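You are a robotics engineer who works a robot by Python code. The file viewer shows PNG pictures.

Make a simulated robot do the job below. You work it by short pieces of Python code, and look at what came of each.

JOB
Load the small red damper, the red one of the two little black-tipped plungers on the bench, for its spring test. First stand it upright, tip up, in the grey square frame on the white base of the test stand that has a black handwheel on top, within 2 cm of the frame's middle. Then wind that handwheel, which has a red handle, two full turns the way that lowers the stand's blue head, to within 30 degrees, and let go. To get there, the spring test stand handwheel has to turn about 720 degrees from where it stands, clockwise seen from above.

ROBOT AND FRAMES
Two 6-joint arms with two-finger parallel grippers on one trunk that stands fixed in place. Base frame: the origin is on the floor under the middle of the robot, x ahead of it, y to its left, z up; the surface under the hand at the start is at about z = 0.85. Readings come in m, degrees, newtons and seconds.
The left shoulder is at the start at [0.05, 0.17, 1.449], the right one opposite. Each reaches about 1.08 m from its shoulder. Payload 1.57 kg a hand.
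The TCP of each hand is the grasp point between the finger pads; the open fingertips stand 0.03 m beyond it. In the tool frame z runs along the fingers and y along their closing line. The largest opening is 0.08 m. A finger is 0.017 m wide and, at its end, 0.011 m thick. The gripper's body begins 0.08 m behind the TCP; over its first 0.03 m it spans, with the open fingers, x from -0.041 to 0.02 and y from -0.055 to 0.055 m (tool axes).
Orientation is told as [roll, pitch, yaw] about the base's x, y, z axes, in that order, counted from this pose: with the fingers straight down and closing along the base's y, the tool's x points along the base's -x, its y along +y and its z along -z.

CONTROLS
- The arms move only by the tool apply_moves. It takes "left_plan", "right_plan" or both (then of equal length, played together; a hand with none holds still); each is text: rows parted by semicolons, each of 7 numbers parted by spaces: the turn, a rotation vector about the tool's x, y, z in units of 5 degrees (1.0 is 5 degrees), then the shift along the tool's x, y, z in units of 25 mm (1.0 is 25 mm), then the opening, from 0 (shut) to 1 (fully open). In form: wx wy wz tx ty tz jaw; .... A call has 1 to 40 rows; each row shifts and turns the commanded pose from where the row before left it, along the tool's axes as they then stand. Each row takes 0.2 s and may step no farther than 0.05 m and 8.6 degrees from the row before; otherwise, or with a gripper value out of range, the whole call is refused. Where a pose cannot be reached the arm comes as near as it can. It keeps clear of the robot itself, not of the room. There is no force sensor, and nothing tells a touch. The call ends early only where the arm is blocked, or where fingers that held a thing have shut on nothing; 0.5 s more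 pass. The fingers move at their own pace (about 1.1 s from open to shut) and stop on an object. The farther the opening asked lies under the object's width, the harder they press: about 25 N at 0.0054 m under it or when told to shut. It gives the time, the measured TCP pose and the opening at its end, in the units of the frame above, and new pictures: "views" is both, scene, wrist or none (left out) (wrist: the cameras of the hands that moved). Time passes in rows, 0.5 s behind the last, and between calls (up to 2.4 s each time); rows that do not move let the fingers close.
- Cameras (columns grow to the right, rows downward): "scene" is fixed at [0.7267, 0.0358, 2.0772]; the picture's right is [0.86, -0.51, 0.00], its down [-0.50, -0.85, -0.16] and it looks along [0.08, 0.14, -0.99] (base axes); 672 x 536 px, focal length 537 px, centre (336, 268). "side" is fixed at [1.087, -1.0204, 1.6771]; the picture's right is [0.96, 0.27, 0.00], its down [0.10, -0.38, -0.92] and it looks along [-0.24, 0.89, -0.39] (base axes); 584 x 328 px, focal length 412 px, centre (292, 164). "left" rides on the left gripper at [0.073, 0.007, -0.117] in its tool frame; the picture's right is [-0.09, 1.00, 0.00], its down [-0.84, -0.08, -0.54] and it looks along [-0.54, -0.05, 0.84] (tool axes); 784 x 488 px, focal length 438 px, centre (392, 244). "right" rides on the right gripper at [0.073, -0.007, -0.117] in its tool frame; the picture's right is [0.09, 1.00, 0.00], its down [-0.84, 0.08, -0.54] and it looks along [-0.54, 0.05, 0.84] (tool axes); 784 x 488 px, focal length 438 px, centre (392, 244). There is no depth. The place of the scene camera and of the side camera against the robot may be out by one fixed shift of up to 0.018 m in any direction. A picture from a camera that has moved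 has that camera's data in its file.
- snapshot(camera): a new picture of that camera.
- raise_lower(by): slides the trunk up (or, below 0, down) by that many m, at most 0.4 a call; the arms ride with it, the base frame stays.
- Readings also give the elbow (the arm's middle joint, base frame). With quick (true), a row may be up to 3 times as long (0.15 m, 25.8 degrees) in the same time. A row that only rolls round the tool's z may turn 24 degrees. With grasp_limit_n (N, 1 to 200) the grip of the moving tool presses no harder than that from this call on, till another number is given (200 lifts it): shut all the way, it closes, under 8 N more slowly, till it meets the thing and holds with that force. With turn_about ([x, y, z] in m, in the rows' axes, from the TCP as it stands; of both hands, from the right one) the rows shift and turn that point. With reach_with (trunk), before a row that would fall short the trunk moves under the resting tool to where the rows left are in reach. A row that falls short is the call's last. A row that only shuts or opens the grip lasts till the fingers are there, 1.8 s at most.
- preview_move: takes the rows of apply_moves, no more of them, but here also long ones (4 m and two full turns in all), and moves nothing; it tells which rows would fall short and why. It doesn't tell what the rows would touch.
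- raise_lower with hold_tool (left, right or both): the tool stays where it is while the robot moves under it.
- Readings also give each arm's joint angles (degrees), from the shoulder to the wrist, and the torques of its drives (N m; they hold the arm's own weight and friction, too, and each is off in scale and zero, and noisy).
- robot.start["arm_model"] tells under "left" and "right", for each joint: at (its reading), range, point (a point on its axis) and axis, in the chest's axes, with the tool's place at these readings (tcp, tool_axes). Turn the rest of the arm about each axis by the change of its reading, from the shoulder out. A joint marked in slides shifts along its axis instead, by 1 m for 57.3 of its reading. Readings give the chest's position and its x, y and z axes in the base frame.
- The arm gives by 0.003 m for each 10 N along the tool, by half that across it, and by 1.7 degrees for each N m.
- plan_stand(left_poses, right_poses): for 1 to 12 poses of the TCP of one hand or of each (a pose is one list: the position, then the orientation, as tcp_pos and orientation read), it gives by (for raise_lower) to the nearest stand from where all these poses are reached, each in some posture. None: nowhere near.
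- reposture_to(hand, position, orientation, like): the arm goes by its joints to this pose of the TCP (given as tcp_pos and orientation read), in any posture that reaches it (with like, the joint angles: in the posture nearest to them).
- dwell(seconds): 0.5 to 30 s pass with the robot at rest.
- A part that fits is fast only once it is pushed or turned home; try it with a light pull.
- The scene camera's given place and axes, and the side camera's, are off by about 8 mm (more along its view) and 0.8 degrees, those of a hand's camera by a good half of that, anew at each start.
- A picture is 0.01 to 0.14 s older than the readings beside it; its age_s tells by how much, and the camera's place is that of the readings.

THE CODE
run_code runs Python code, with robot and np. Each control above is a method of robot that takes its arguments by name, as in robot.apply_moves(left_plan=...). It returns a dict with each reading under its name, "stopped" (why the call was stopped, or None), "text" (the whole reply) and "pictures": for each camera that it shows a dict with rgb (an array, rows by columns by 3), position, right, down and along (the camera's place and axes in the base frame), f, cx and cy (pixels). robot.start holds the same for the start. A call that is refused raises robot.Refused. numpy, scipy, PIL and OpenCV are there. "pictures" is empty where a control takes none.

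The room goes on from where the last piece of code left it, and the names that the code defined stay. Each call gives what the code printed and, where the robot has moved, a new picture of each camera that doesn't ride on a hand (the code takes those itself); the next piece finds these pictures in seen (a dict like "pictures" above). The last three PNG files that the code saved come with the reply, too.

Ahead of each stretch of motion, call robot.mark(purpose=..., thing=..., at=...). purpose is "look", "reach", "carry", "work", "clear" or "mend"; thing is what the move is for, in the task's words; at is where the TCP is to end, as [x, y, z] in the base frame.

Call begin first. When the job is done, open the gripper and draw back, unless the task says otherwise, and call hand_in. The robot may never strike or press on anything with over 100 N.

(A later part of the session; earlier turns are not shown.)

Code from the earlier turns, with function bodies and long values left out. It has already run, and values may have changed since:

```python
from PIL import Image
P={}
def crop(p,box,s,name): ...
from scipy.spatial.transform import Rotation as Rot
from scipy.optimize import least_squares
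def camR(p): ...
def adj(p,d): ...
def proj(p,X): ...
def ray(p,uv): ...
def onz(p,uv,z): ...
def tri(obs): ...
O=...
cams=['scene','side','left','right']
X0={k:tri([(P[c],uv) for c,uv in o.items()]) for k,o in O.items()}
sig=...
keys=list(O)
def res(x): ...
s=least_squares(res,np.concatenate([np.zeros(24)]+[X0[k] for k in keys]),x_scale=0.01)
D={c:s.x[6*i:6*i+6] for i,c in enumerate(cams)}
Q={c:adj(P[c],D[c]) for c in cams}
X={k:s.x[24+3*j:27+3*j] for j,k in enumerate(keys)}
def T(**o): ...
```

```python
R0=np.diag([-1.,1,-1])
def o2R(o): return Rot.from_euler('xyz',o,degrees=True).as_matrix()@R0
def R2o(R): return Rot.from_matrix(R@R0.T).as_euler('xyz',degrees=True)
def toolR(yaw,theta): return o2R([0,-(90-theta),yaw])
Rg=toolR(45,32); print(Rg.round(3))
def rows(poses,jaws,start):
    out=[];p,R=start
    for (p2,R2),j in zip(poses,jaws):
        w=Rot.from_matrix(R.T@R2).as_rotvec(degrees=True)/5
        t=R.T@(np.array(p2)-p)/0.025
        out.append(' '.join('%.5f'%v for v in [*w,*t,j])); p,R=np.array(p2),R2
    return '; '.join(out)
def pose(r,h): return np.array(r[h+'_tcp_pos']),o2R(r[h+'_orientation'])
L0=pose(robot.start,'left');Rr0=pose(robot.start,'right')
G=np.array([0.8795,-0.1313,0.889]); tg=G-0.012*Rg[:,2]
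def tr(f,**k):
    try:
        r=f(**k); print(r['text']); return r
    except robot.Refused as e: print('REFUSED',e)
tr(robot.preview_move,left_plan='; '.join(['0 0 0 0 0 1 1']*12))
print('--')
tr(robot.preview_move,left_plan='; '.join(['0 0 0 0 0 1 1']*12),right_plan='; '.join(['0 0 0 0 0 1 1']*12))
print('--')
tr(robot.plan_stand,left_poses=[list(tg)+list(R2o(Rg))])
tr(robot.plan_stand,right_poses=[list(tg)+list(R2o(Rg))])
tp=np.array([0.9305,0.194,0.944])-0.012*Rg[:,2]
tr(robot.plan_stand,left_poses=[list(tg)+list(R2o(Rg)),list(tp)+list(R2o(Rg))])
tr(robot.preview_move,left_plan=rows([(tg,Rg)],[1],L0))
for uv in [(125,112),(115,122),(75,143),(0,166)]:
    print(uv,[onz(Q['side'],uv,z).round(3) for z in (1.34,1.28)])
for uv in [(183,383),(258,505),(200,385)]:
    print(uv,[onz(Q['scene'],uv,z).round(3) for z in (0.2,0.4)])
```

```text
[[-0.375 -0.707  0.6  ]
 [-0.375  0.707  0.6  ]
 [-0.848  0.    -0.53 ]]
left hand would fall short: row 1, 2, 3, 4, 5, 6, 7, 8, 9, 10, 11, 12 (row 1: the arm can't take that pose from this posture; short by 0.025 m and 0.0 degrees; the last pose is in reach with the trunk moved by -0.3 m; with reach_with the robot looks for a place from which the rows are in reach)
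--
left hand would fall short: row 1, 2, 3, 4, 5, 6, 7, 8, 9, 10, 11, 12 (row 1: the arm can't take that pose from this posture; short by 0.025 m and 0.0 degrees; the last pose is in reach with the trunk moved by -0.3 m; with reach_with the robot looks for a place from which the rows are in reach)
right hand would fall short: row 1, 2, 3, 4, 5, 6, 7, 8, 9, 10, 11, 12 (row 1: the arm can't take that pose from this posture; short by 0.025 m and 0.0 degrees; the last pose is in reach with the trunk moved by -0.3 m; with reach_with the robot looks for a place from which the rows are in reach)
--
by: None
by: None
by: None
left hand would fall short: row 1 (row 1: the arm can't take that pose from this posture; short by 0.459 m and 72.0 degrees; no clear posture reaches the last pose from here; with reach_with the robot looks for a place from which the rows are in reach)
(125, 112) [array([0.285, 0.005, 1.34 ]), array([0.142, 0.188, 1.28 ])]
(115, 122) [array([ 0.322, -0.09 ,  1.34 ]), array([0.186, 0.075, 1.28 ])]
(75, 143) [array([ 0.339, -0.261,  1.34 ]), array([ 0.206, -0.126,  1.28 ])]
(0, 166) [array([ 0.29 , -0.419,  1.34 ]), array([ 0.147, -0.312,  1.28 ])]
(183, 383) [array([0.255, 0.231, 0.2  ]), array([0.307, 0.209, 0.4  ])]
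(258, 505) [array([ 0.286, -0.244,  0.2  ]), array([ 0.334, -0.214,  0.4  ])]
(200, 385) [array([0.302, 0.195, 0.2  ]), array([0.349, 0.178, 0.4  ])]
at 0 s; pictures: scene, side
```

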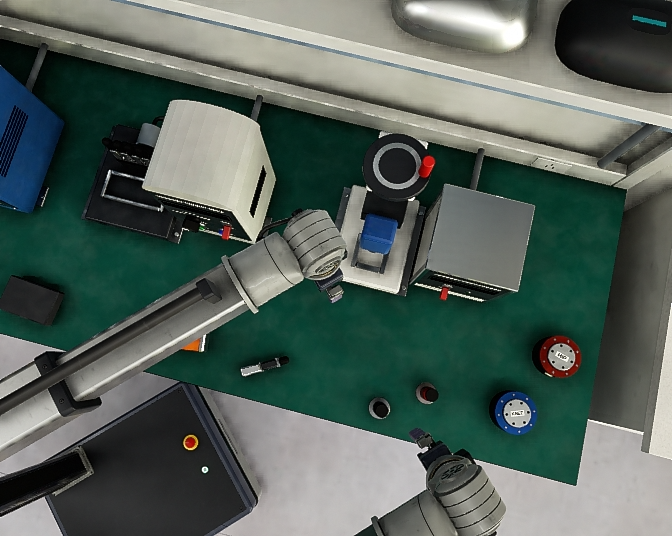

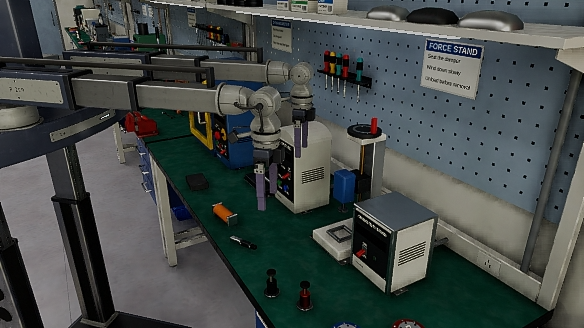

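```python
LW=0.22
def wrist(ps): return ps[0]-LW*ps[1][:,2]
def fromW(w,R): return (np.array(w)+LW*R[:,2],R)
print(wrist(L0),wrist(Rr0))
for dz in (0.04,0.1,0.2,0.4,-0.2):
    print(dz); tr(robot.preview_move,left_plan='0 0 0 0 0 %f 1'%dz)
wg=tg-LW*Rg[:,2]; print('wg',wg)
wl=wrist(L0); wr=wrist(Rr0)
def interp(w0,Ra,w1,Rb,n,ease=True):
    rv=Rot.from_matrix(Ra.T@Rb).as_rotvec(); out=[]
    for i in range(1,n+1):
        s=i/n
        if ease: s=0.5*s+0.5*(3*s*s-2*s**3)
        out.append(fromW(np.array(w0)+(np.array(w1)-w0)*s,Ra@Rot.from_rotvec(rv*s).as_matrix()))
    return out
n=14
pl=interp(wl,L0[1],[wg[0],wg[1],wl[2]],Rg,n)
for pr_end in ([0.42,-0.42],[0.35,-0.50],[0.55,-0.6]):
    pr=interp(wr,Rr0[1],pr_end+[wr[2]],Rr0[1],n)
    print(pr_end); tr(robot.preview_move,left_plan=rows(pl,[1]*n,L0),right_plan=rows(pr,[1]*n,Rr0))
pr=interp(wr,Rr0[1],[wg[0],wg[1],wr[2]],Rg,n)
print('right only');tr(robot.preview_move,right_plan=rows(pr,[1]*n,Rr0))
for dz in np.arange(-0.02,0.021,0.005):
    print(round(dz,3),robot.plan_stand(left_poses=[list(tg+[0,0,dz])+list(R2o(Rg))])['text'],robot.plan_stand(right_poses=[list(tg+[0,0,dz])+list(R2o(Rg))])['text'])
```

```text
[0.7931 0.1698 1.4472] [ 0.79358397 -0.16900067  1.44869966]
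0.04
every row is in reach
0.1
every row is in reach
0.2
left hand would fall short: row 1 (row 1: the arm can't take that pose from this posture; short by 0.005 m and 0.0 degrees; no clear posture reaches the last pose from here; with reach_with the robot looks for a place from which the rows are in reach)
0.4
left hand would fall short: row 1 (row 1: the arm can't take that pose from this posture; short by 0.01 m and 0.0 degrees; no clear posture reaches the last pose from here; with reach_with the robot looks for a place from which the rows are in reach)
-0.2
left hand would fall short: row 1 (row 1: the arm can't take that pose from this posture; short by 0.005 m and 0.0 degrees; no clear posture reaches the last pose from here; with reach_with the robot looks for a place from which the rows are in reach)
wg [ 0.74037875 -0.27042125  1.01194127]
[0.42, -0.42]
every row is in reach
[0.35, -0.5]
every row is in reach
[0.55, -0.6]
every row is in reach
right only
every row is in reach
-0.02 by: None by: None
-0.015 by: None by: None
-0.01 by: None by: None
-0.005 by: None by: None
0.0 by: None by: None
0.005 by: None by: None
0.01 by: None by: None
0.015 by: None by: None
0.02 by: None by: None
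at 0 s; pictures: scene, side
```

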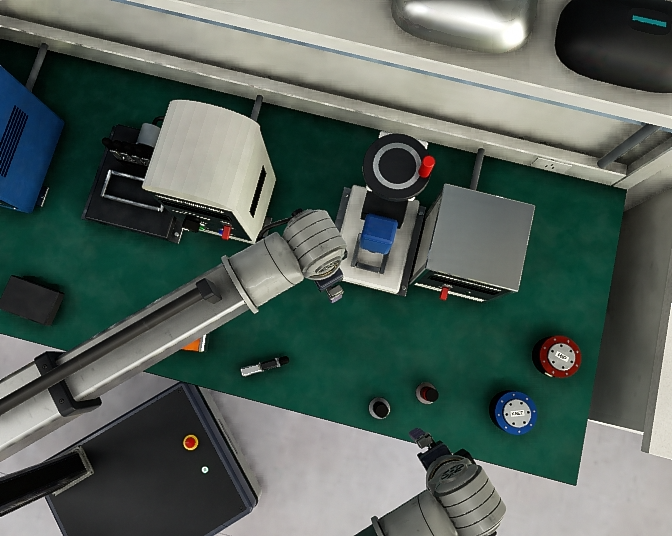

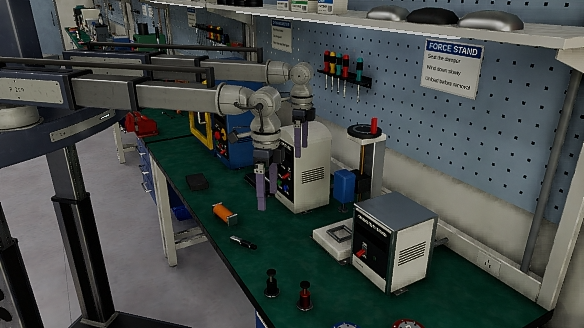

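```python
for by in [0,-0.05,-0.1,-0.123,-0.2,-0.25,-0.3,-0.35,-0.4,-0.42,-0.45,-0.5,-0.6]:
    p=tg+[0,0,1.449+by-wg[2]]
    print(by,robot.plan_stand(left_poses=[list(p)+list(R2o(Rg))])['text'],robot.plan_stand(left_poses=[[0.793,0.17,1.229+by,0,0,0]])['text'])
for th in (30,40,45,50,60):
    Rw=toolR(5,th)
    ps=[list(np.array([0.98+0.044*np.cos(a),0.244+0.044*np.sin(a),1.449-0.22*np.sin(np.radians(th))]))+list(R2o(Rw)) for a in np.radians(np.arange(0,360,30))]
    print(th,ps[0][2],robot.plan_stand(left_poses=ps)['text'])
```

```text
0 by: None by: 0.0
-0.05 by: None by: None
-0.1 by: None by: -0.1
-0.123 by: None by: None
-0.2 by: None by: -0.2
-0.25 by: None by: None
-0.3 by: None by: -0.3
-0.35 by: None by: None
-0.4 by: None by: -0.4
-0.42 by: None by: None
-0.45 by: None by: None
-0.5 by: None by: -0.5
-0.6 by: None by: -0.6
30 1.339 by: 0.0
40 1.3075867258689615 by: 0.0
45 1.2934365081389596 by: None
50 1.280470222513825 by: None
60 1.2584744111674235 by: None
at 0 s; pictures: scene, side
```

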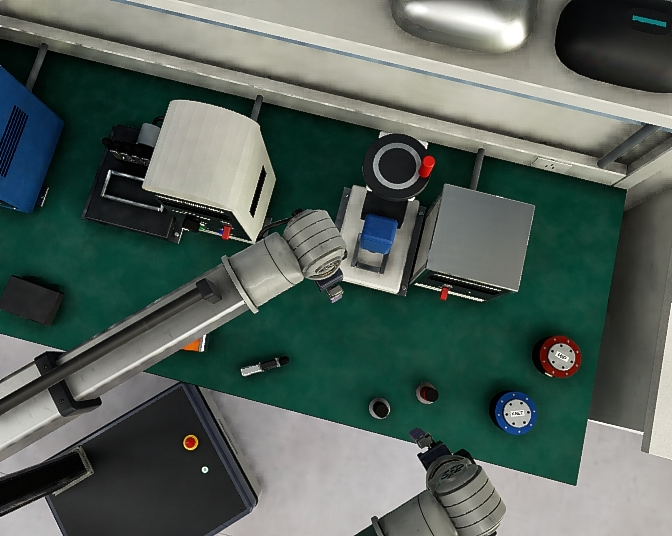

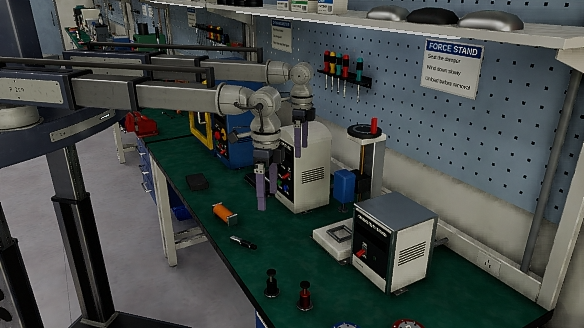

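```python
U=np.array([1,1,0])/2**.5; V=np.array([-1,1,0])/2**.5; Z=np.array([0,0,1.])
n=13
wpre=wg-0.05*U
pl=interp(wl,L0[1],[wpre[0],wpre[1],wl[2]],Rg,n)
sh=np.array([0.0507,-0.17,wr[2]])
pr=[]
for i in range(1,n+1):
    s=i/n; s=0.5*s+0.5*(3*s*s-2*s**3)
    Rz=Rot.from_euler('z',-30*s,degrees=True).as_matrix()
    pr.append(fromW(sh+Rz@(wr-sh),Rz@Rr0[1]))
lp=rows(pl,[0.8]*n,L0); rp=rows(pr,[1]*n,Rr0)
pv=robot.preview_move(left_plan=lp,right_plan=rp); print(pv['text'])
LOG=[]
if 'every row' in pv['text']:
    robot.mark(purpose='reach',thing='small red damper',at=tg.round(4).tolist())
    r=robot.apply_moves(left_plan=lp,right_plan=rp,views='wrist'); print(r['text']); LOG.append(r)
    Image.fromarray(r['pictures']['left']['rgb']).save('l.png')
    Image.fromarray(r['pictures']['right']['rgb']).save('r.png')
    print(pl[-1][0])
```

```text
every row is in reach
time_s: 2.5
left_tcp_pos: [0.8485, -0.0857, 1.2866]
left_orientation: [6.3, -42.7, 29.2]
left_grip_width: 0.0639
left_joint angles: [-27.1, 0.0, 9.1, 11.7, -40.3, -73.5, 64.9]
left_joint torques: [0.42, 0.01, -0.04, -0.03, -0.67, 0.29, -0.05]
left_elbow: [0.6408, -0.1323, 1.4474]
right_tcp_pos: [0.7454, -0.4383, 1.2282]
right_orientation: [0.1, 0.3, -21.0]
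right_grip_width: 0.0801
right_joint angles: [21.2, 0.0, 8.9, 10.8, 0.1, -90.2, -0.2]
right_joint torques: [-0.36, 0.01, -0.13, -0.16, -0.1, 0.0, 0.04]
right_elbow: [0.6509, -0.4007, 1.4471]
right hand out of reach, approached as far as the arm can: row 9 (row 9: the arm can't take that pose from this posture; short by 0.012 m and 1.0 degrees)
left joints allow a turn about the tool's z of: [230.0, -100.0]
right joints allow a turn about the tool's z of: [170.0, -170.0]
trunk travel left (down, up): [-0.954, 0.016]
chest position: [0.001, 0.0002, 1.4483]
chest axes: [[1.0, -0.0001, -0.0009], [0.0001, 1.0, 0.0005], [0.0009, -0.0005, 1.0]]
[ 0.83694873 -0.17385127  1.33061776]
at 2 s; pictures: scene, side, l.png, r.png
```

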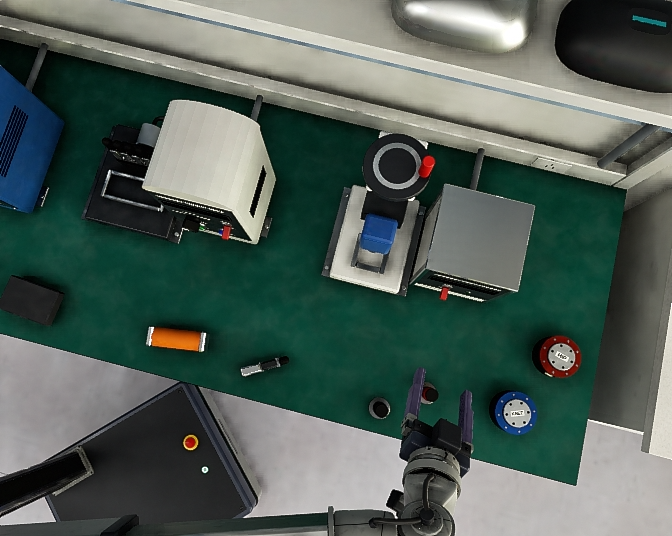

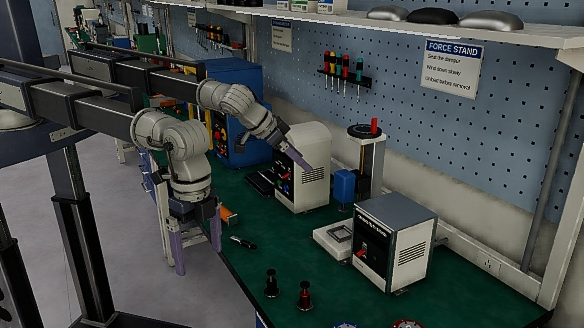

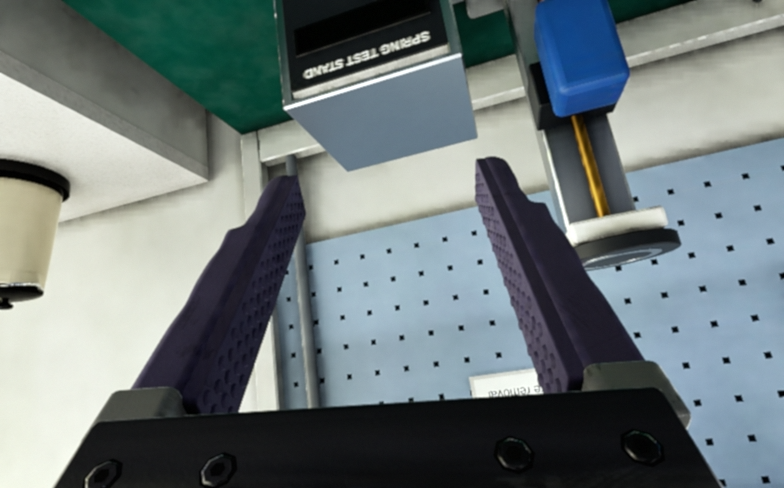

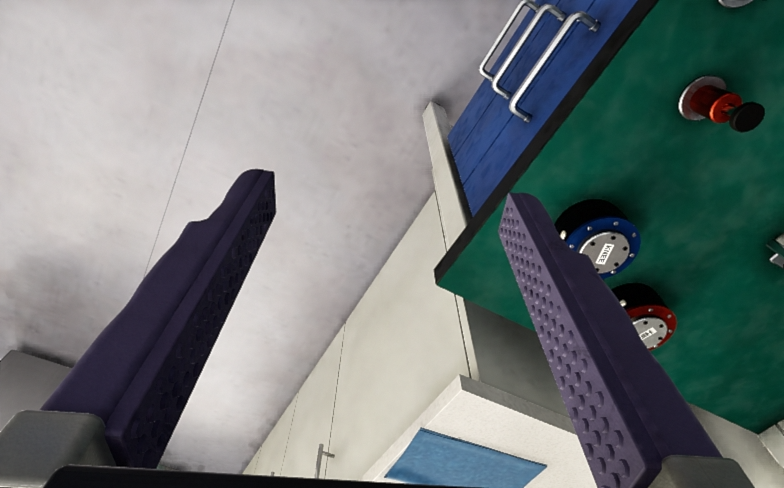

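```python
L1=pose(r,'left');R1=pose(r,'right');wl=wrist(L1);wr=wrist(R1);print(wl,wr)
def swing(ps,sh,deg,n):
    out=[];w=wrist(ps);sh=np.array([sh[0],sh[1],w[2]])
    for i in range(1,n+1):
        s=i/n; s=0.5*s+0.5*(3*s*s-2*s**3)
        Rz=Rot.from_euler('z',deg*s,degrees=True).as_matrix()
        out.append(fromW(sh+Rz@(w-sh),Rz@ps[1]))
    return out
n=5
pl=interp(wl,L1[1],[wpre[0],wpre[1],wl[2]],Rg,n)
lp=rows(pl,[0.8]*n,L1)
print('left only');tr(robot.preview_move,left_plan=lp)
for d in (-2,-5,-9,-15):
    rp=rows(swing(R1,[0.05,-0.17],d,n),[1]*n,R1)
    print(d);tr(robot.preview_move,right_plan=rp);tr(robot.preview_move,left_plan=lp,right_plan=rp)
crop(r['pictures']['right'],(660,55,784,155),8,'r.png')
crop(seen['scene'],(315,175,425,305),8,'a.png')
```

```text
[ 0.73082847 -0.17912041  1.44730481] [ 0.7463378  -0.43907128  1.44819665]
left only
every row is in reach
-2
right hand would fall short: row 5 (row 5: the arm can't take that pose from this posture; short by 0.005 m and 0.0 degrees; no clear posture reaches the last pose from here; with reach_with the robot looks for a place from which the rows are in reach)
right hand would fall short: row 5 (row 5: the arm can't take that pose from this posture; short by 0.005 m and 0.0 degrees; no clear posture reaches the last pose from here; with reach_with the robot looks for a place from which the rows are in reach)
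-5
right hand would fall short: row 5 (row 5: the arm can't take that pose from this posture; short by 0.01 m and 1.0 degrees; no clear posture reaches the last pose from here; with reach_with the robot looks for a place from which the rows are in reach)
right hand would fall short: row 5 (row 5: the arm can't take that pose from this posture; short by 0.01 m and 1.0 degrees; no clear posture reaches the last pose from here; with reach_with the robot looks for a place from which the rows are in reach)
-9
right hand would fall short: row 5 (row 5: the arm can't take that pose from this posture; short by 0.018 m and 1.0 degrees; no clear posture reaches the last pose from here; with reach_with the robot looks for a place from which the rows are in reach)
right hand would fall short: row 5 (row 5: the arm can't take that pose from this posture; short by 0.018 m and 1.0 degrees; no clear posture reaches the last pose from here; with reach_with the robot looks for a place from which the rows are in reach)
-15
right hand would fall short: row 5 (row 5: the arm can't take that pose from this posture; short by 0.02 m and 2.0 degrees; no clear posture reaches the last pose from here; with reach_with the robot looks for a place from which the rows are in reach)
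right hand would fall short: row 5 (row 5: the arm can't take that pose from this posture; short by 0.02 m and 2.0 degrees; no clear posture reaches the last pose from here; with reach_with the robot looks for a place from which the rows are in reach)
at 2 s; pictures: scene, side, r.png, a.png
```

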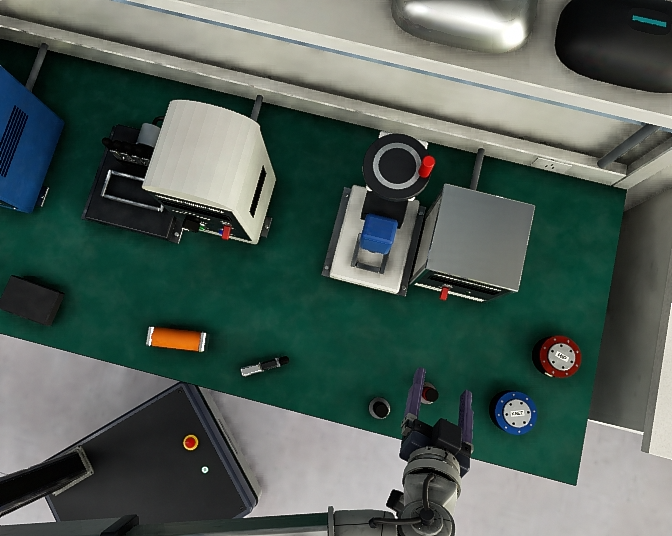

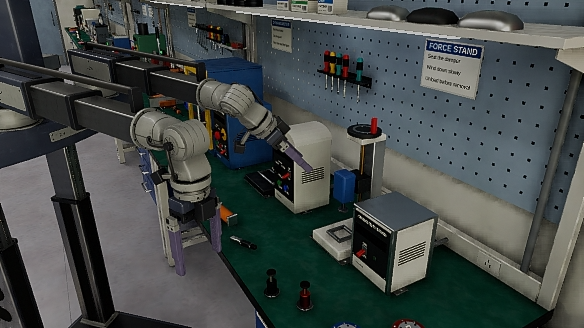

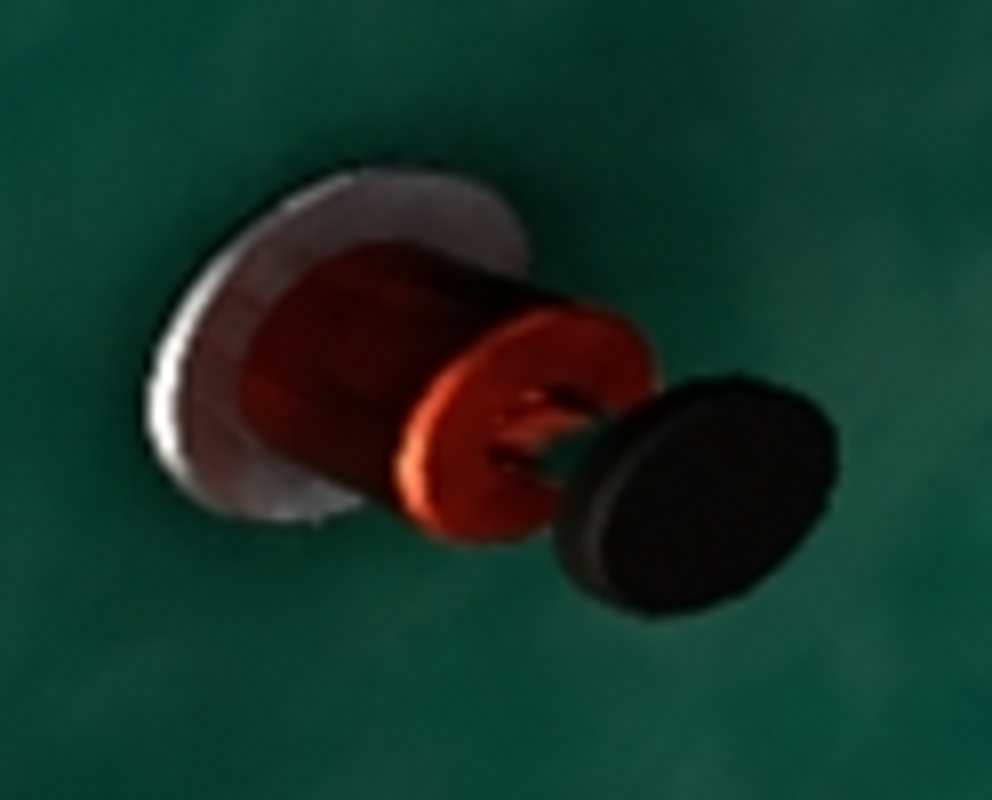

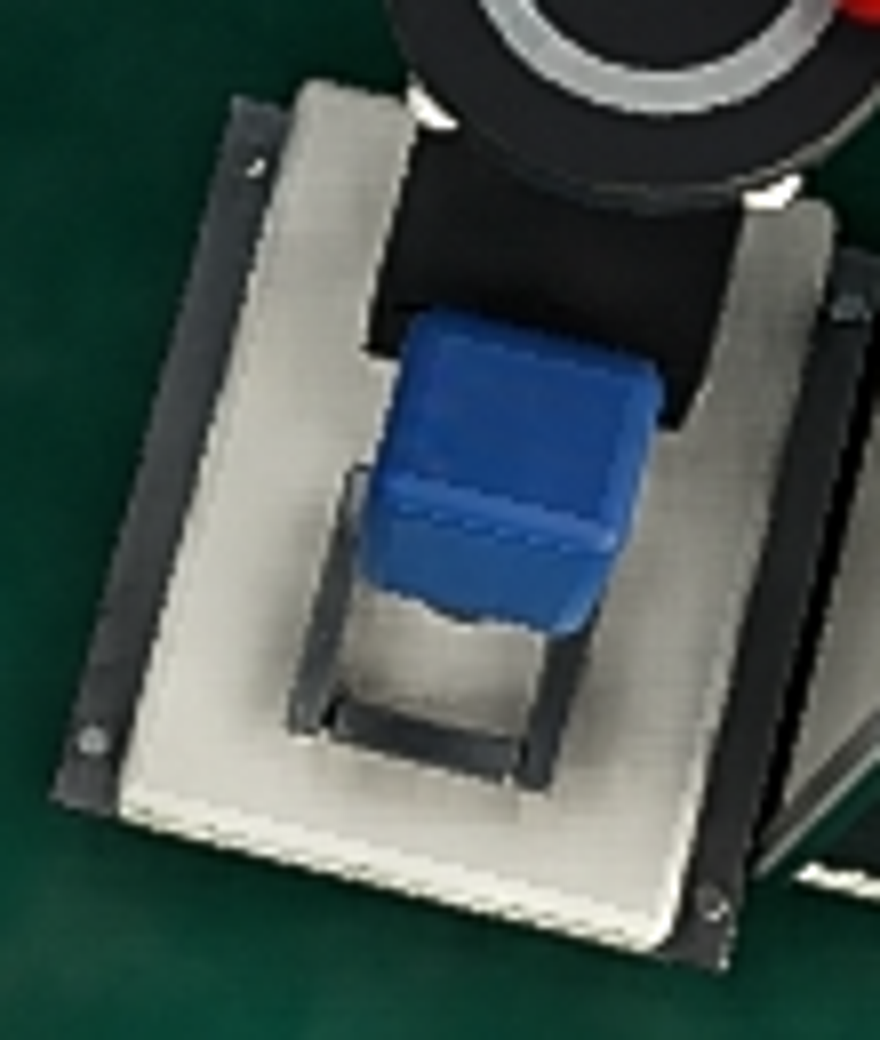

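```python
def pvw(**k):
    try: return robot.preview_move(**k)['text'][:170]
    except robot.Refused as e: return 'REFUSED '+str(e)
for n_ in (1,2,3,8,12):
    print(n_,pvw(right_plan=rows(swing(R1,[0.05,-0.17],-3,n_),[1]*n_,R1)))
for n_ in (3,8):
    print('back',n_,pvw(right_plan=rows(swing(R1,[0.05,-0.17],3,n_),[1]*n_,R1)))
print('zeros',pvw(right_plan='; '.join(['0 0 0 0 0 0 1']*8)))
for dz in (-0.004,-0.003,-0.002,-0.001,0.001,0.002,0.003,0.004):
    ps=[(p+[0,0,dz],R) for p,R in swing(R1,[0.05,-0.17],-5,5)]
    print(dz,pvw(right_plan=rows(ps,[1]*5,R1)))
    ps=[(p+[0,0,dz],R) for p,R in pl]
    print('   left',pvw(left_plan=rows(ps,[.8]*5,L1)))
```

```text
1 every row is in reach
2 every row is in reach
3 every row is in reach
8 right hand would fall short: row 5 (row 5: the arm can't take that pose from this posture; short by 0.007 m and 0.0 degrees; no clear posture reaches the last pose from h
12 right hand would fall short: row 5 (row 5: the arm can't take that pose from this posture; short by 0.005 m and 0.0 degrees; no clear posture reaches the last pose from h
back 3 every row is in reach
back 8 right hand would fall short: row 5 (row 5: the arm can't take that pose from this posture; short by 0.006 m and 0.0 degrees; no clear posture reaches the last pose from h
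zeros every row is in reach
-0.004 right hand would fall short: row 1 (row 1: the arm can't take that pose from this posture; short by 0.009 m and 1.0 degrees; no clear posture reaches the last pose from h
   left left hand would fall short: row 1 (row 1: the arm can't take that pose from this posture; short by 0.005 m and 1.0 degrees; no clear posture reaches the last pose from he
-0.003 right hand would fall short: row 1 (row 1: the arm can't take that pose from this posture; short by 0.007 m and 0.0 degrees; no clear posture reaches the last pose from h
   left every row is in reach
-0.002 right hand would fall short: row 1 (row 1: the arm can't take that pose from this posture; short by 0.006 m and 0.0 degrees; no clear posture reaches the last pose from h
   left every row is in reach
-0.001 right hand would fall short: row 3 (row 3: the arm can't take that pose from this posture; short by 0.009 m and 1.0 degrees; no clear posture reaches the last pose from h
   left every row is in reach
0.001 every row is in reach
   left every row is in reach
0.002 every row is in reach
   left every row is in reach
0.003 every row is in reach
   left left hand would fall short: row 1 (row 1: the arm can't take that pose from this posture; short by 0.009 m and 1.0 degrees; no clear posture reaches the last pose from he
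0.004 right hand would fall short: row 1 (row 1: the arm can't take that pose from this posture; short by 0.007 m and 0.0 degrees; another posture of the arm reaches the last p
   left left hand would fall short: row 1 (row 1: the arm can't take that pose from this posture; short by 0.01 m and 1.0 degrees; no clear posture reaches the last pose from her
at 2 s; pictures: scene, side
```

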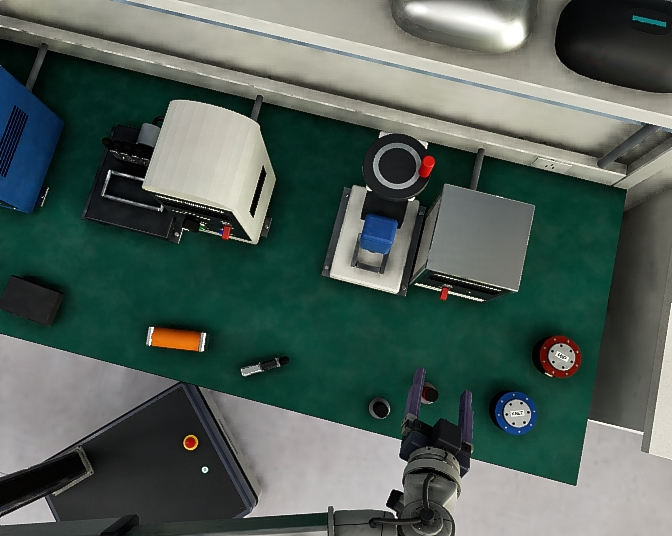

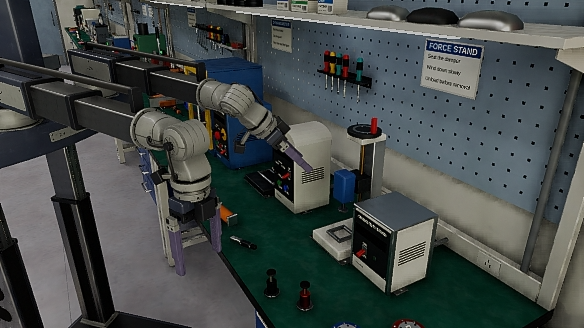

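```python
def ok(poses,C,j=0.8):
    return 'every row' in robot.preview_move(left_plan=rows(poses,[j]*len(poses),C))['text']
def window(poses,C,j=0.8,it=6):
    out=[]
    for sg in (-1,1):
        lo,hi=0,0.008
        for _ in range(it):
            m=(lo+hi)/2
            p,R=poses[-1]
            if ok(list(poses)+[(p+[0,0,sg*m],R)]*3,C,j): lo=m
            else: hi=m
        out.append(sg*(lo+hi)/2)
    return np.array(out)
import time;t0=time.time()
C=L1
for w,R_ in [(wl[:2],L1[1]),(wpre[:2],Rg),(wg[:2],Rg),((0.79,0.055),Rg),((0.55,0.0),Rg),((0.79,0.25),L1[1]),((0.55,0.17),L1[1]),((0.82,0.24),toolR(5,40))]:
    ps=interp(wl,L1[1],[w[0],w[1],wl[2]],R_,6)
    wd=window(ps,C); print(np.round(w,3),(wd*1000).round(2),round(wd.mean()*1000,2))
print(time.time()-t0)
```

```text
[ 0.731 -0.179] [-3.81  2.81] -0.5
[ 0.705 -0.306] [-3.31  3.69] 0.19
[ 0.74 -0.27] [-3.31  3.69] 0.19
[0.79  0.055] [-2.94  4.06] 0.56
[0.55 0.  ] [-3.06  3.81] 0.37
[0.79 0.25] [-3.19  3.31] 0.06
[0.55 0.17] [-2.81  3.81] 0.5
[0.82 0.24] [-2.94  3.81] 0.44
12.439420223236084
at 2 s; pictures: scene, side
```

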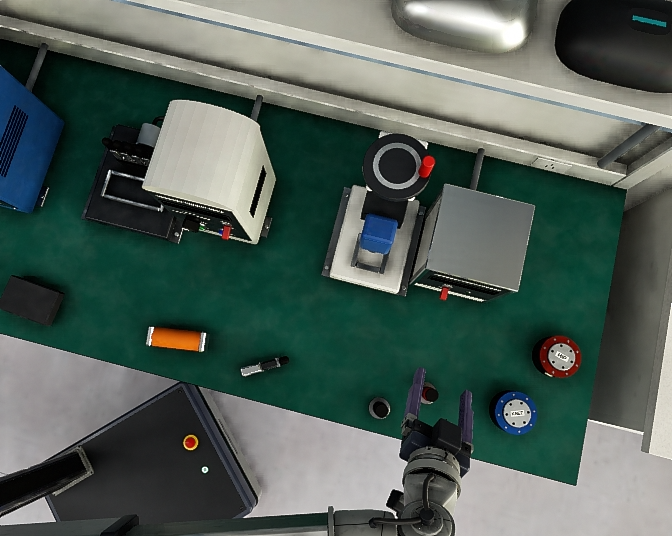

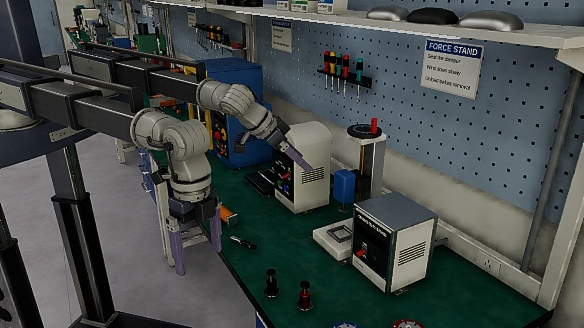

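```python
def go(poses,jaws,views='wrist',**k):
    global C,r
    if np.isscalar(jaws): jaws=[jaws]*len(poses)
    lp=rows(poses,jaws,C)
    t=robot.preview_move(left_plan=lp)['text']
    assert 'every row' in t,t
    r=robot.apply_moves(left_plan=lp,views=views,**k); LOG.append(r)
    C=(np.array(poses[-1][0]),poses[-1][1])
    show(r); return r
def show(r):
    print('\n'.join(l for l in r['text'].split('\n') if not l.startswith(('right_j','right_e','right_g','right_o','right joints','left_elbow','left joints'))),'\nstopped:',r['stopped'],' cmd',C[0].round(4),R2o(C[1]).round(1))
def lift(by):
    global C,r
    r=robot.raise_lower(by=by); LOG.append(r); C=(C[0]+[0,0,by],C[1]); show(r); return r
SN=[]
def snapL(name='l.png',s=1):
    q=robot.snapshot(camera='left'); p=q['pictures']['left']; SN.append((p,q))
    im=Image.fromarray(p['rgb']); im.resize((int(784*s),int(488*s)),Image.BICUBIC).save(name); return p
wpre=wg-0.035*U
robot.mark(purpose='reach',thing='small red damper',at=tg.round(4).tolist())
go(interp(wl,C[1],[wpre[0],wpre[1],wl[2]],Rg,5),0.8,views='none')
if r['stopped'] is None and 'out of reach' not in r['text']:
    lift(-0.4)
    pA=snapL(s=2)
```

```text
time_s: 4.2
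left_tcp_pos: [0.8459, -0.1642, 1.3312]
left_orientation: [-0.3, -58.2, 45.1]
left_grip_width: 0.0639
left_joint angles: [-35.1, 0.0, 10.4, 13.0, -57.7, -81.5, 84.8]
left_joint torques: [0.21, 0.04, 0.35, 0.54, -0.79, 0.11, -0.04]
right_tcp_pos: [0.7439, -0.4399, 1.2279]
trunk travel left (down, up): [-0.954, 0.016]
chest position: [0.0013, -0.0017, 1.4495]
chest axes: [[1.0, 0.0, -0.0008], [0.0, 1.0, 0.0009], [0.0008, -0.0009, 1.0]] 
stopped: None  cmd [ 0.8476 -0.1632  1.3307] [  0. -58.  45.]
time_s: 9.2
left_tcp_pos: [0.8454, -0.1647, 0.9309]
left_orientation: [0.0, -57.9, 45.1]
left_grip_width: 0.0639
left_joint angles: [-35.0, 0.0, 10.5, 13.0, -57.6, -81.5, 84.8]
left_joint torques: [0.36, 0.01, 0.1, 0.15, -0.77, 0.08, -0.01]
right_tcp_pos: [0.7438, -0.4375, 0.8274]
trunk travel left (down, up): [-0.554, 0.416]
chest position: [-0.0001, -0.0013, 1.0501]
chest axes: [[1.0, 0.0, -0.0008], [0.0, 1.0, 0.001], [0.0008, -0.001, 1.0]] 
stopped: None  cmd [ 0.8476 -0.1632  0.9307] [  0. -58.  45.]
at 9 s; pictures: scene, side, l.png
```

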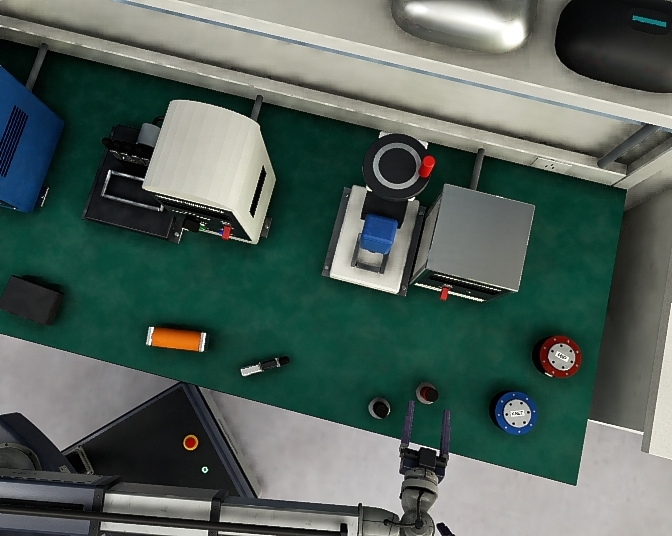

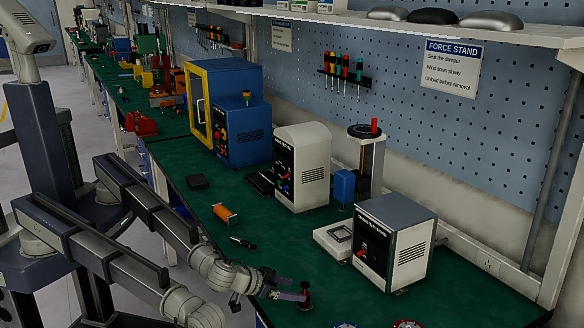

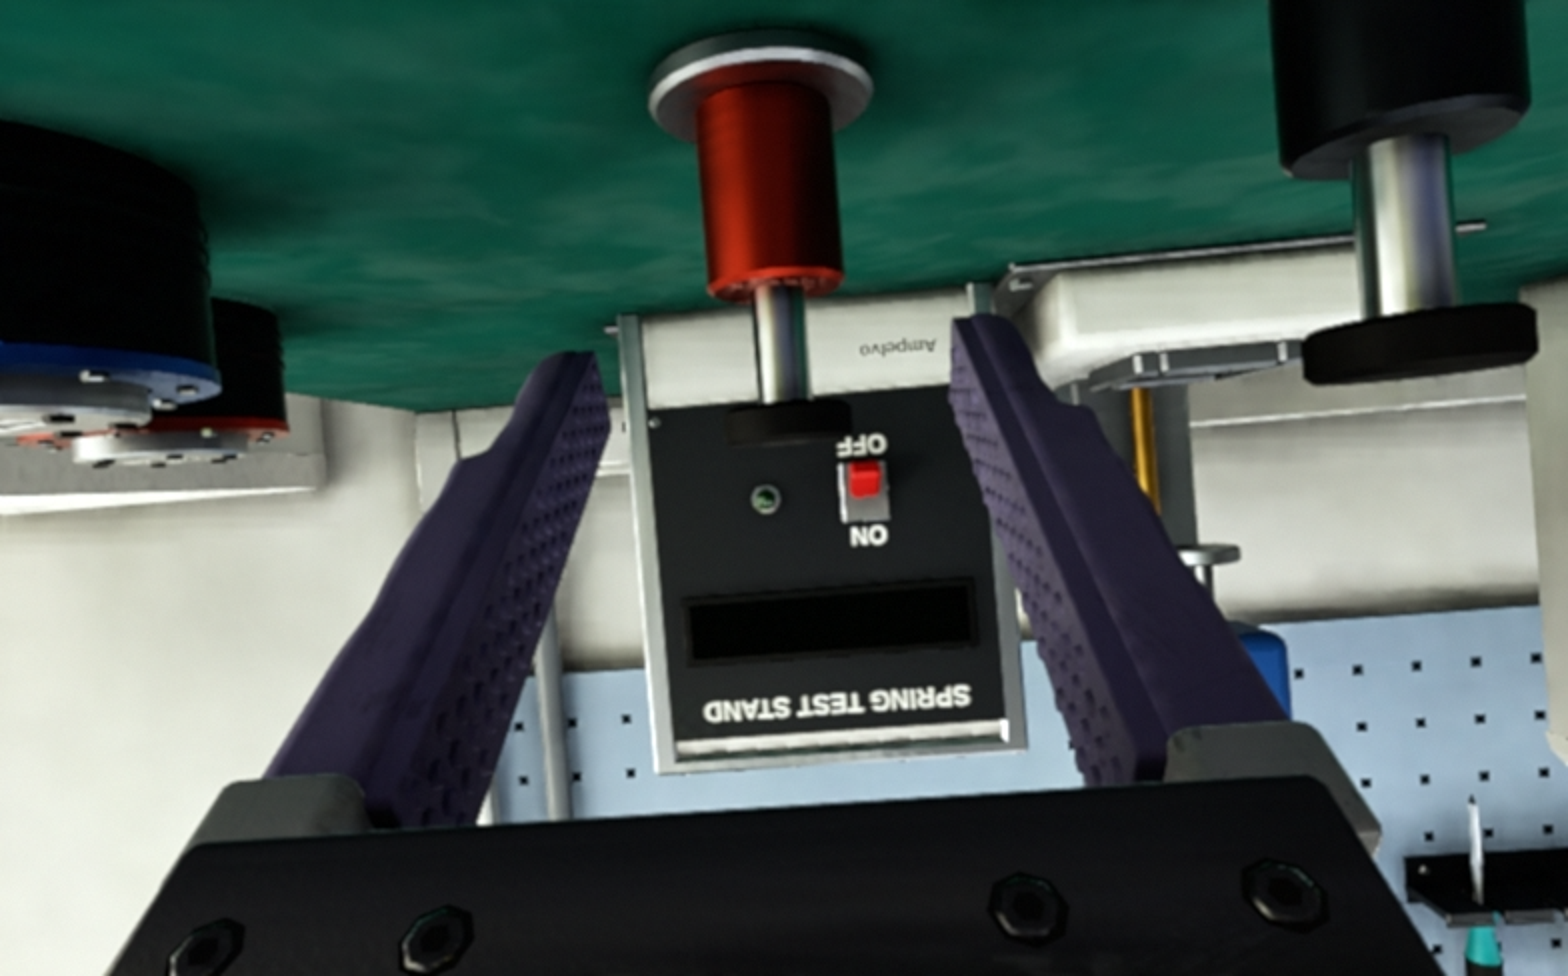

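```python
from PIL import ImageDraw
def circ(c,rad,n=72):
    a=np.linspace(0,2*np.pi,n+1); return np.array(c)+rad*np.stack([np.cos(a),np.sin(a),0*a],1)
def sq(c,h,yaw=45):
    Rz=Rot.from_euler('z',yaw,degrees=True).as_matrix()
    return np.array(c)+np.array([[h,h,0],[h,-h,0],[-h,-h,0],[-h,h,0],[h,h,0]])@Rz.T
def over(p,box,s,name,curves=(),gamma=1):
    a=(255*(p['rgb']/255.)**gamma).astype(np.uint8)
    im=Image.fromarray(a).crop(box); im=im.resize((im.width*s,im.height*s),Image.BICUBIC); d=ImageDraw.Draw(im)
    for cv in curves:
        uv=(proj(p,cv)-box[:2])*s; d.line([tuple(x) for x in uv],fill=(255,255,0),width=1)
    im.save(name)
qA=adj(pA,D['left']); print(qA['position'],qA['along'])
def damper(x,y,z): return [circ([x,y,z+h],rad) for h,rad in [(0,.023),(.006,.023),(.006,.014),(.045,.014),(.070,.013),(.078,.013)]]
over(qA,(310,0,460,240),5,'l.png',damper(0.8795,-0.1313,0.855),0.6)
over(qA,(490,110,690,310),6,'r.png',[sq([0.9305,0.194,0.906],0.038),circ([0.9305,0.194,0.992],0.018),circ([0.9305,0.194,0.998],0.018)])
qB=adj(LOG[0]['pictures']['left'],D['left'])
over(qB,(500,0,720,290),4,'a.png',[circ([0.9796,0.2437,1.268],0.055),np.array([[0.9796,0.2437,1.0],[0.9796,0.2437,1.268]])])
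```

```text
[ 0.74165378 -0.25991837  0.93542378] [0.74543448 0.66644308 0.01345575]
at 9 s; pictures: l.png, r.png, a.png
```

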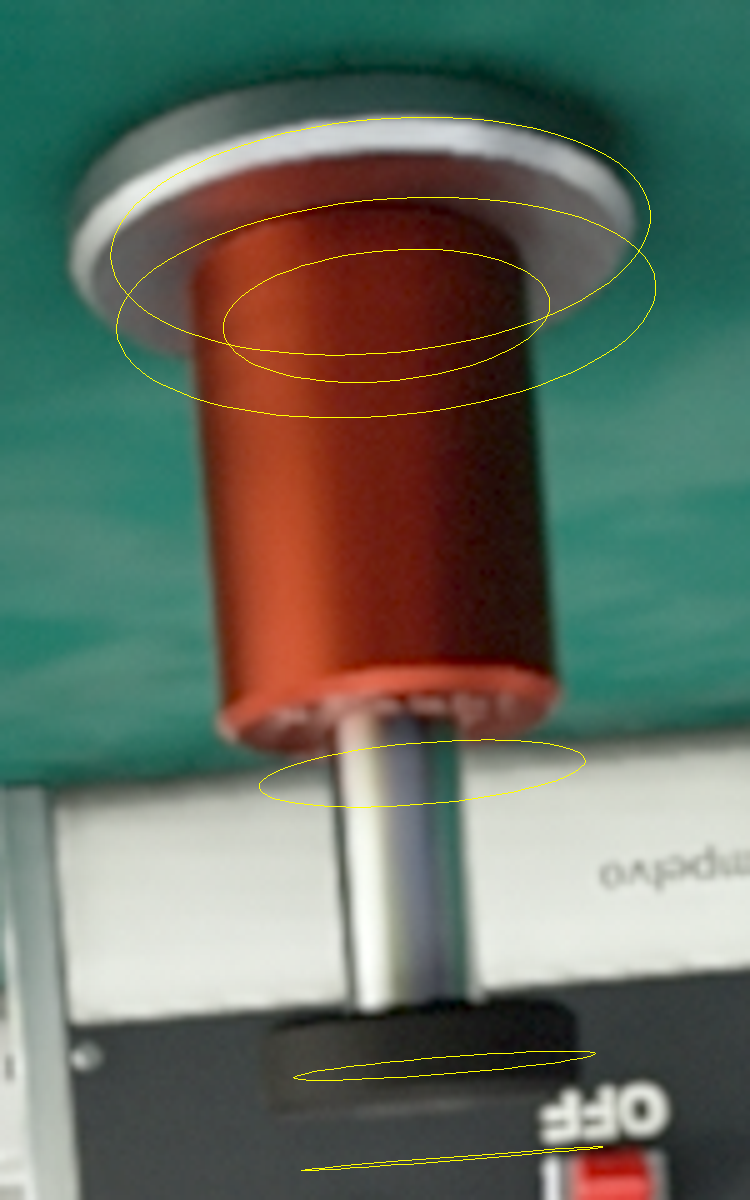

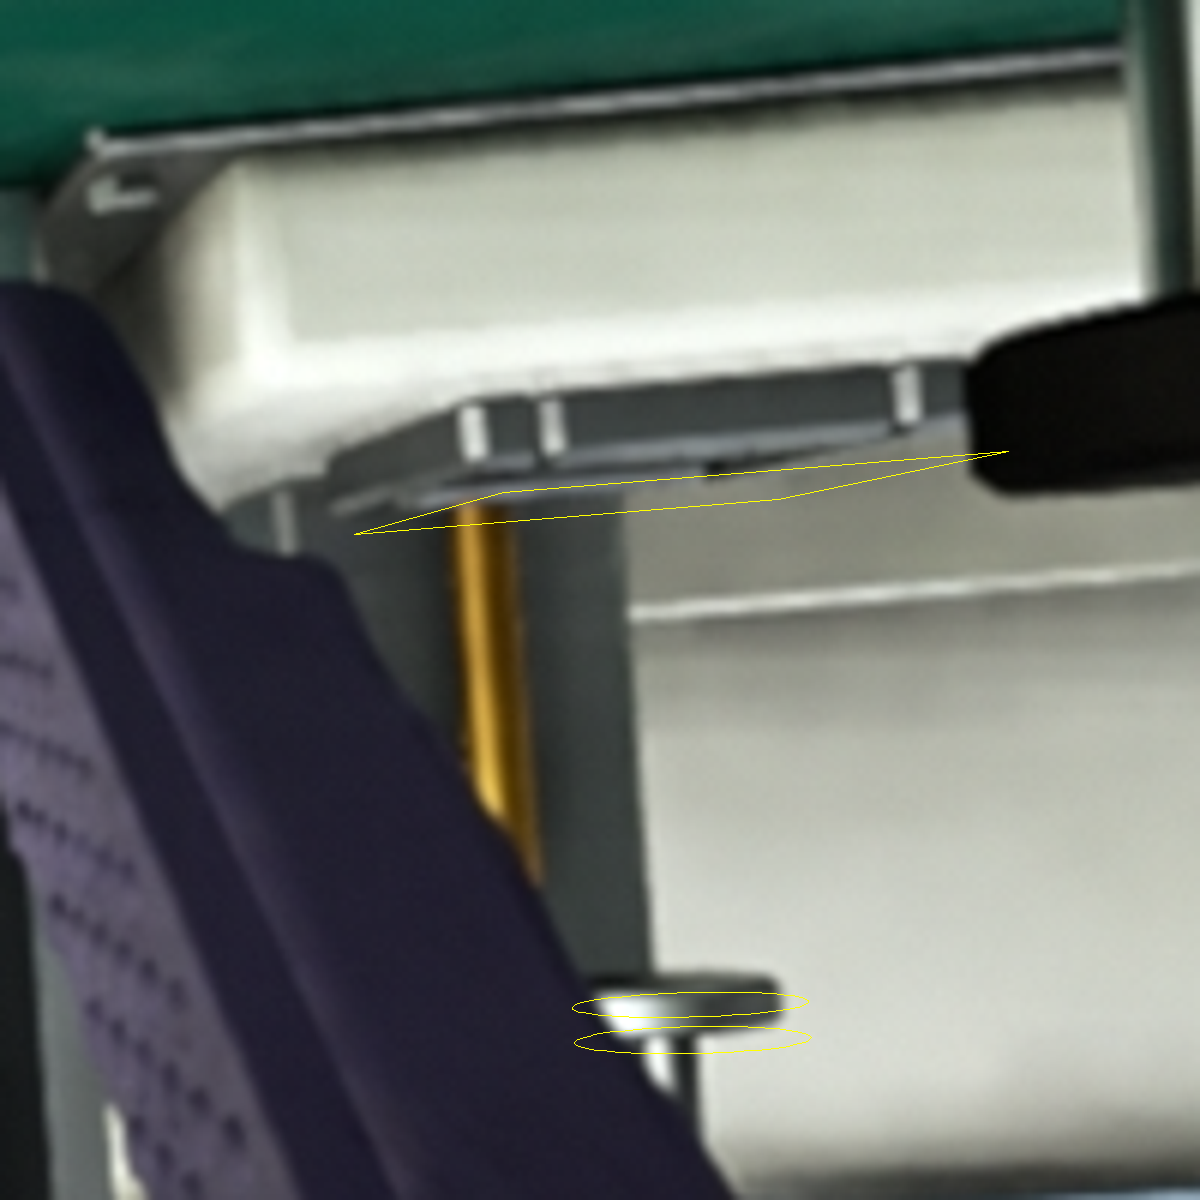

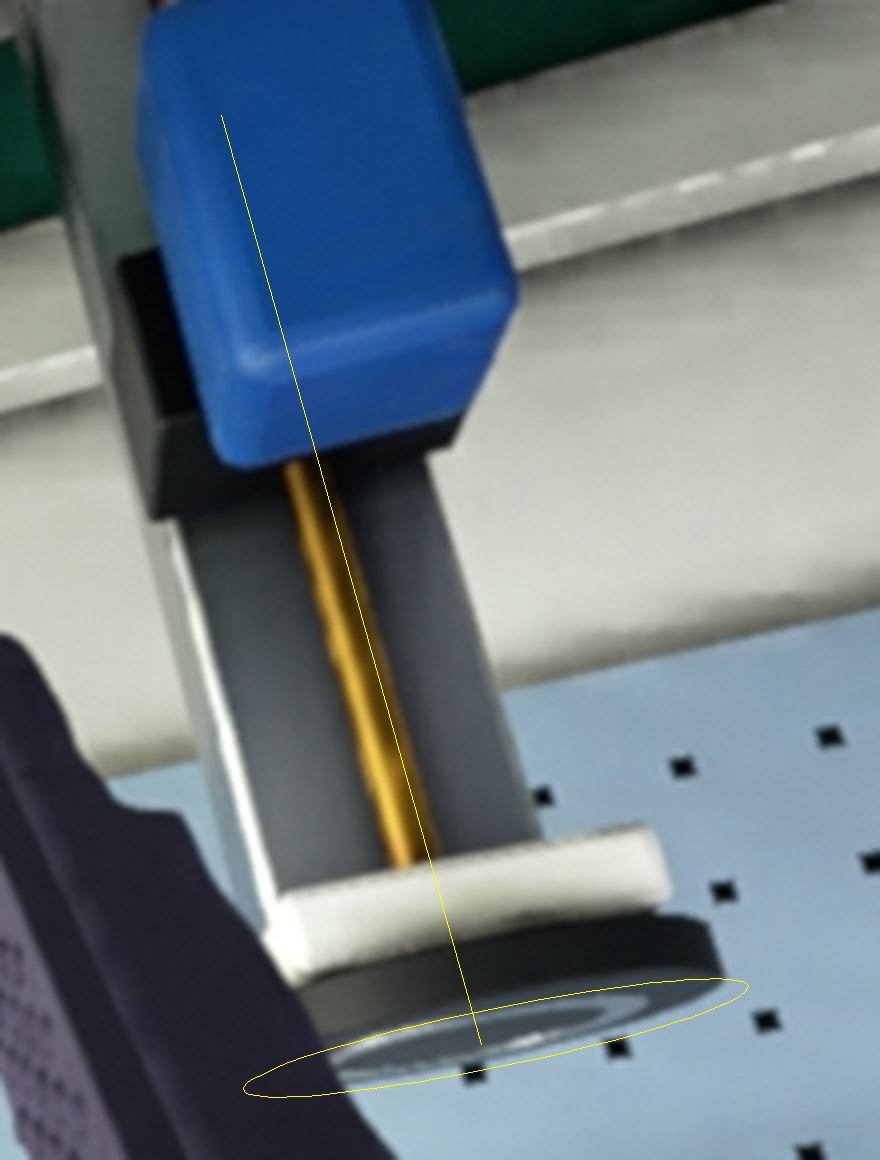

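```python
PIC={c:(c,P[c]) for c in cams}
PIC['lA']=('left',pA); PIC['lB']=('left',LOG[0]['pictures']['left']); PIC['rB']=('right',LOG[0]['pictures']['right'])
def add(k,**o): O.setdefault(k,{}).update(o)
add('red_top',lA=(395,221),rB=(750,117.9)); add('red_fl',lA=(381.6,54.4),rB=(703.75,98.75))
add('red_b',left=(60+413/6,10+922/6),side=(305,293.5),right=(380+260/6,886/6),lA=(388.2,142.4),rB=(726.6,108.1))
add('blk_top',lA=(709.5,184.5)); add('pFR',lA=(505.3,135)); add('bFR',lA=(510.3,144.5)); add('fFR',lA=(568.7,187.5))
add('fBR',lA=(545,195.5),right=(680,258.25)); add('pFL',lA=(743,114),scene=(315+52/8,175+800/8)); add('bFL',scene=(315+93/8,175+741/8))
add('platen',side=(343.1,209.3),right=(760.5,269),lA=(601,280.2))
add('xFL',scene=(427,268.75),side=(354.4,204),lA=(513.5,374),lB=(462,54))
add('xFR',scene=(518,291),side=(394.4,231.4),lA=(328.5,387.5),lB=(284,108))
add('xBL',scene=(444.5,184),side=(395.6,191.4),lB=(476,139))
add('xBR',scene=(535,205),side=(438,215.6),lB=(350,171))
add('w_c',scene=(397.3,165.9),side=(325+357/9,105+217/9),lB=(620.5,258.75))
add('h_top',scene=(429.2,161.2),side=(325+447/9,105+118/9))
KN=[('side',np.array([0.7932,-0.169-0.052,1.1987]),(262.1,210.3),0.8),('side',np.array([0.7931,0.1698-0.052,1.1972]),(298,157.4),0.8)]
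FT=[('left',pose(robot.start,'left'),0.08,(276,178),(499,157)),('right',pose(robot.start,'right'),0.08,(274,171),(509,193)),('lA',pose(SN[0][1],'left'),0.0639,(297,176),(476.5,159.5))]
def bundle(verbose=True):
    global D,Q,X
    keys=list(O); pk=list(PIC)
    x0=np.concatenate([np.concatenate([D[c] for c in cams]),np.zeros(6*len(pk)),np.zeros(3)]+[tri([(adj(PIC[c][1],D[PIC[c][0]]),uv) for c,uv in O[k].items()]) for k in keys])
    o1=24;o2=24+6*len(pk);o3=o2+3
    def mk(x): return {k:adj(PIC[k][1],x[6*cams.index(PIC[k][0]):][:6]+x[o1+6*i:o1+6*i+6]) for i,k in enumerate(pk)}
    def res(x):
        Q=mk(x); r=[x[6*i:6*i+6]/sig[c] for i,c in enumerate(cams)]
        r.append(x[o1:o2]/np.tile([.0007]*3+[np.radians(.15)]*3,len(pk))); f=x[o2:o3]; r.append(f/[.001,.002,.002])
        for j,k in enumerate(keys):
            for c,uv in O[k].items(): r.append((proj(Q[c],x[o3+3*j:o3+3*j+3])-uv)/0.7)
        for c,p_,uv,sg in KN: r.append((proj(Q[c],p_)-uv)/sg)
        for c,(p_,R_),w,a,b in FT:
            q=adj(PIC[c][1],x[6*cams.index(PIC[c][0]):][:6])
            for sg,uv in ((-1,a),(1,b)): r.append((proj(q,p_+R_@[0.0085+f[0],sg*(w/2+f[1]),0.03+f[2]])-uv)/1.5)
        return np.concatenate(r)
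    s=least_squares(res,x0,x_scale=0.01,loss='soft_l1',f_scale=2)
    D={c:s.x[6*i:6*i+6] for i,c in enumerate(cams)}; Q=mk(s.x); X={k:s.x[o3+3*j:o3+3*j+3] for j,k in enumerate(keys)}
    for c in cams: print(c,D[c][:3].round(4),np.degrees(D[c][3:]).round(2))
    print('finger',s.x[o2:o3].round(4),'cost',s.cost)
    for k in O: print(k,X[k].round(4),{c:(proj(Q[c],X[k])-uv).round(1).tolist() for c,uv in O[k].items()} if verbose else '')
bundle()
```

```text
Traceback (most recent call last):
  File "code15", line 17, in <module>
    FT=[('left',pose(robot.start,'left'),0.08,(276,178),(499,157)),('right',pose(robot.start,'right'),0.08,(274,171),(509,193)),('lA',pose(SN[0][1],'left'),0.0639,(297,176),(476.5,159.5))]
                                                                                                                                      ~~~~^^^^^^^^^^^^^^^^^
  File "code6", line 14, in pose
    def pose(r,h): return np.array(r[h+'_tcp_pos']),o2R(r[h+'_orientation'])
                                   ~^^^^^^^^^^^^^^
KeyError: 'left_tcp_pos'
at 9 s; pictures: none, as the robot has not moved
```

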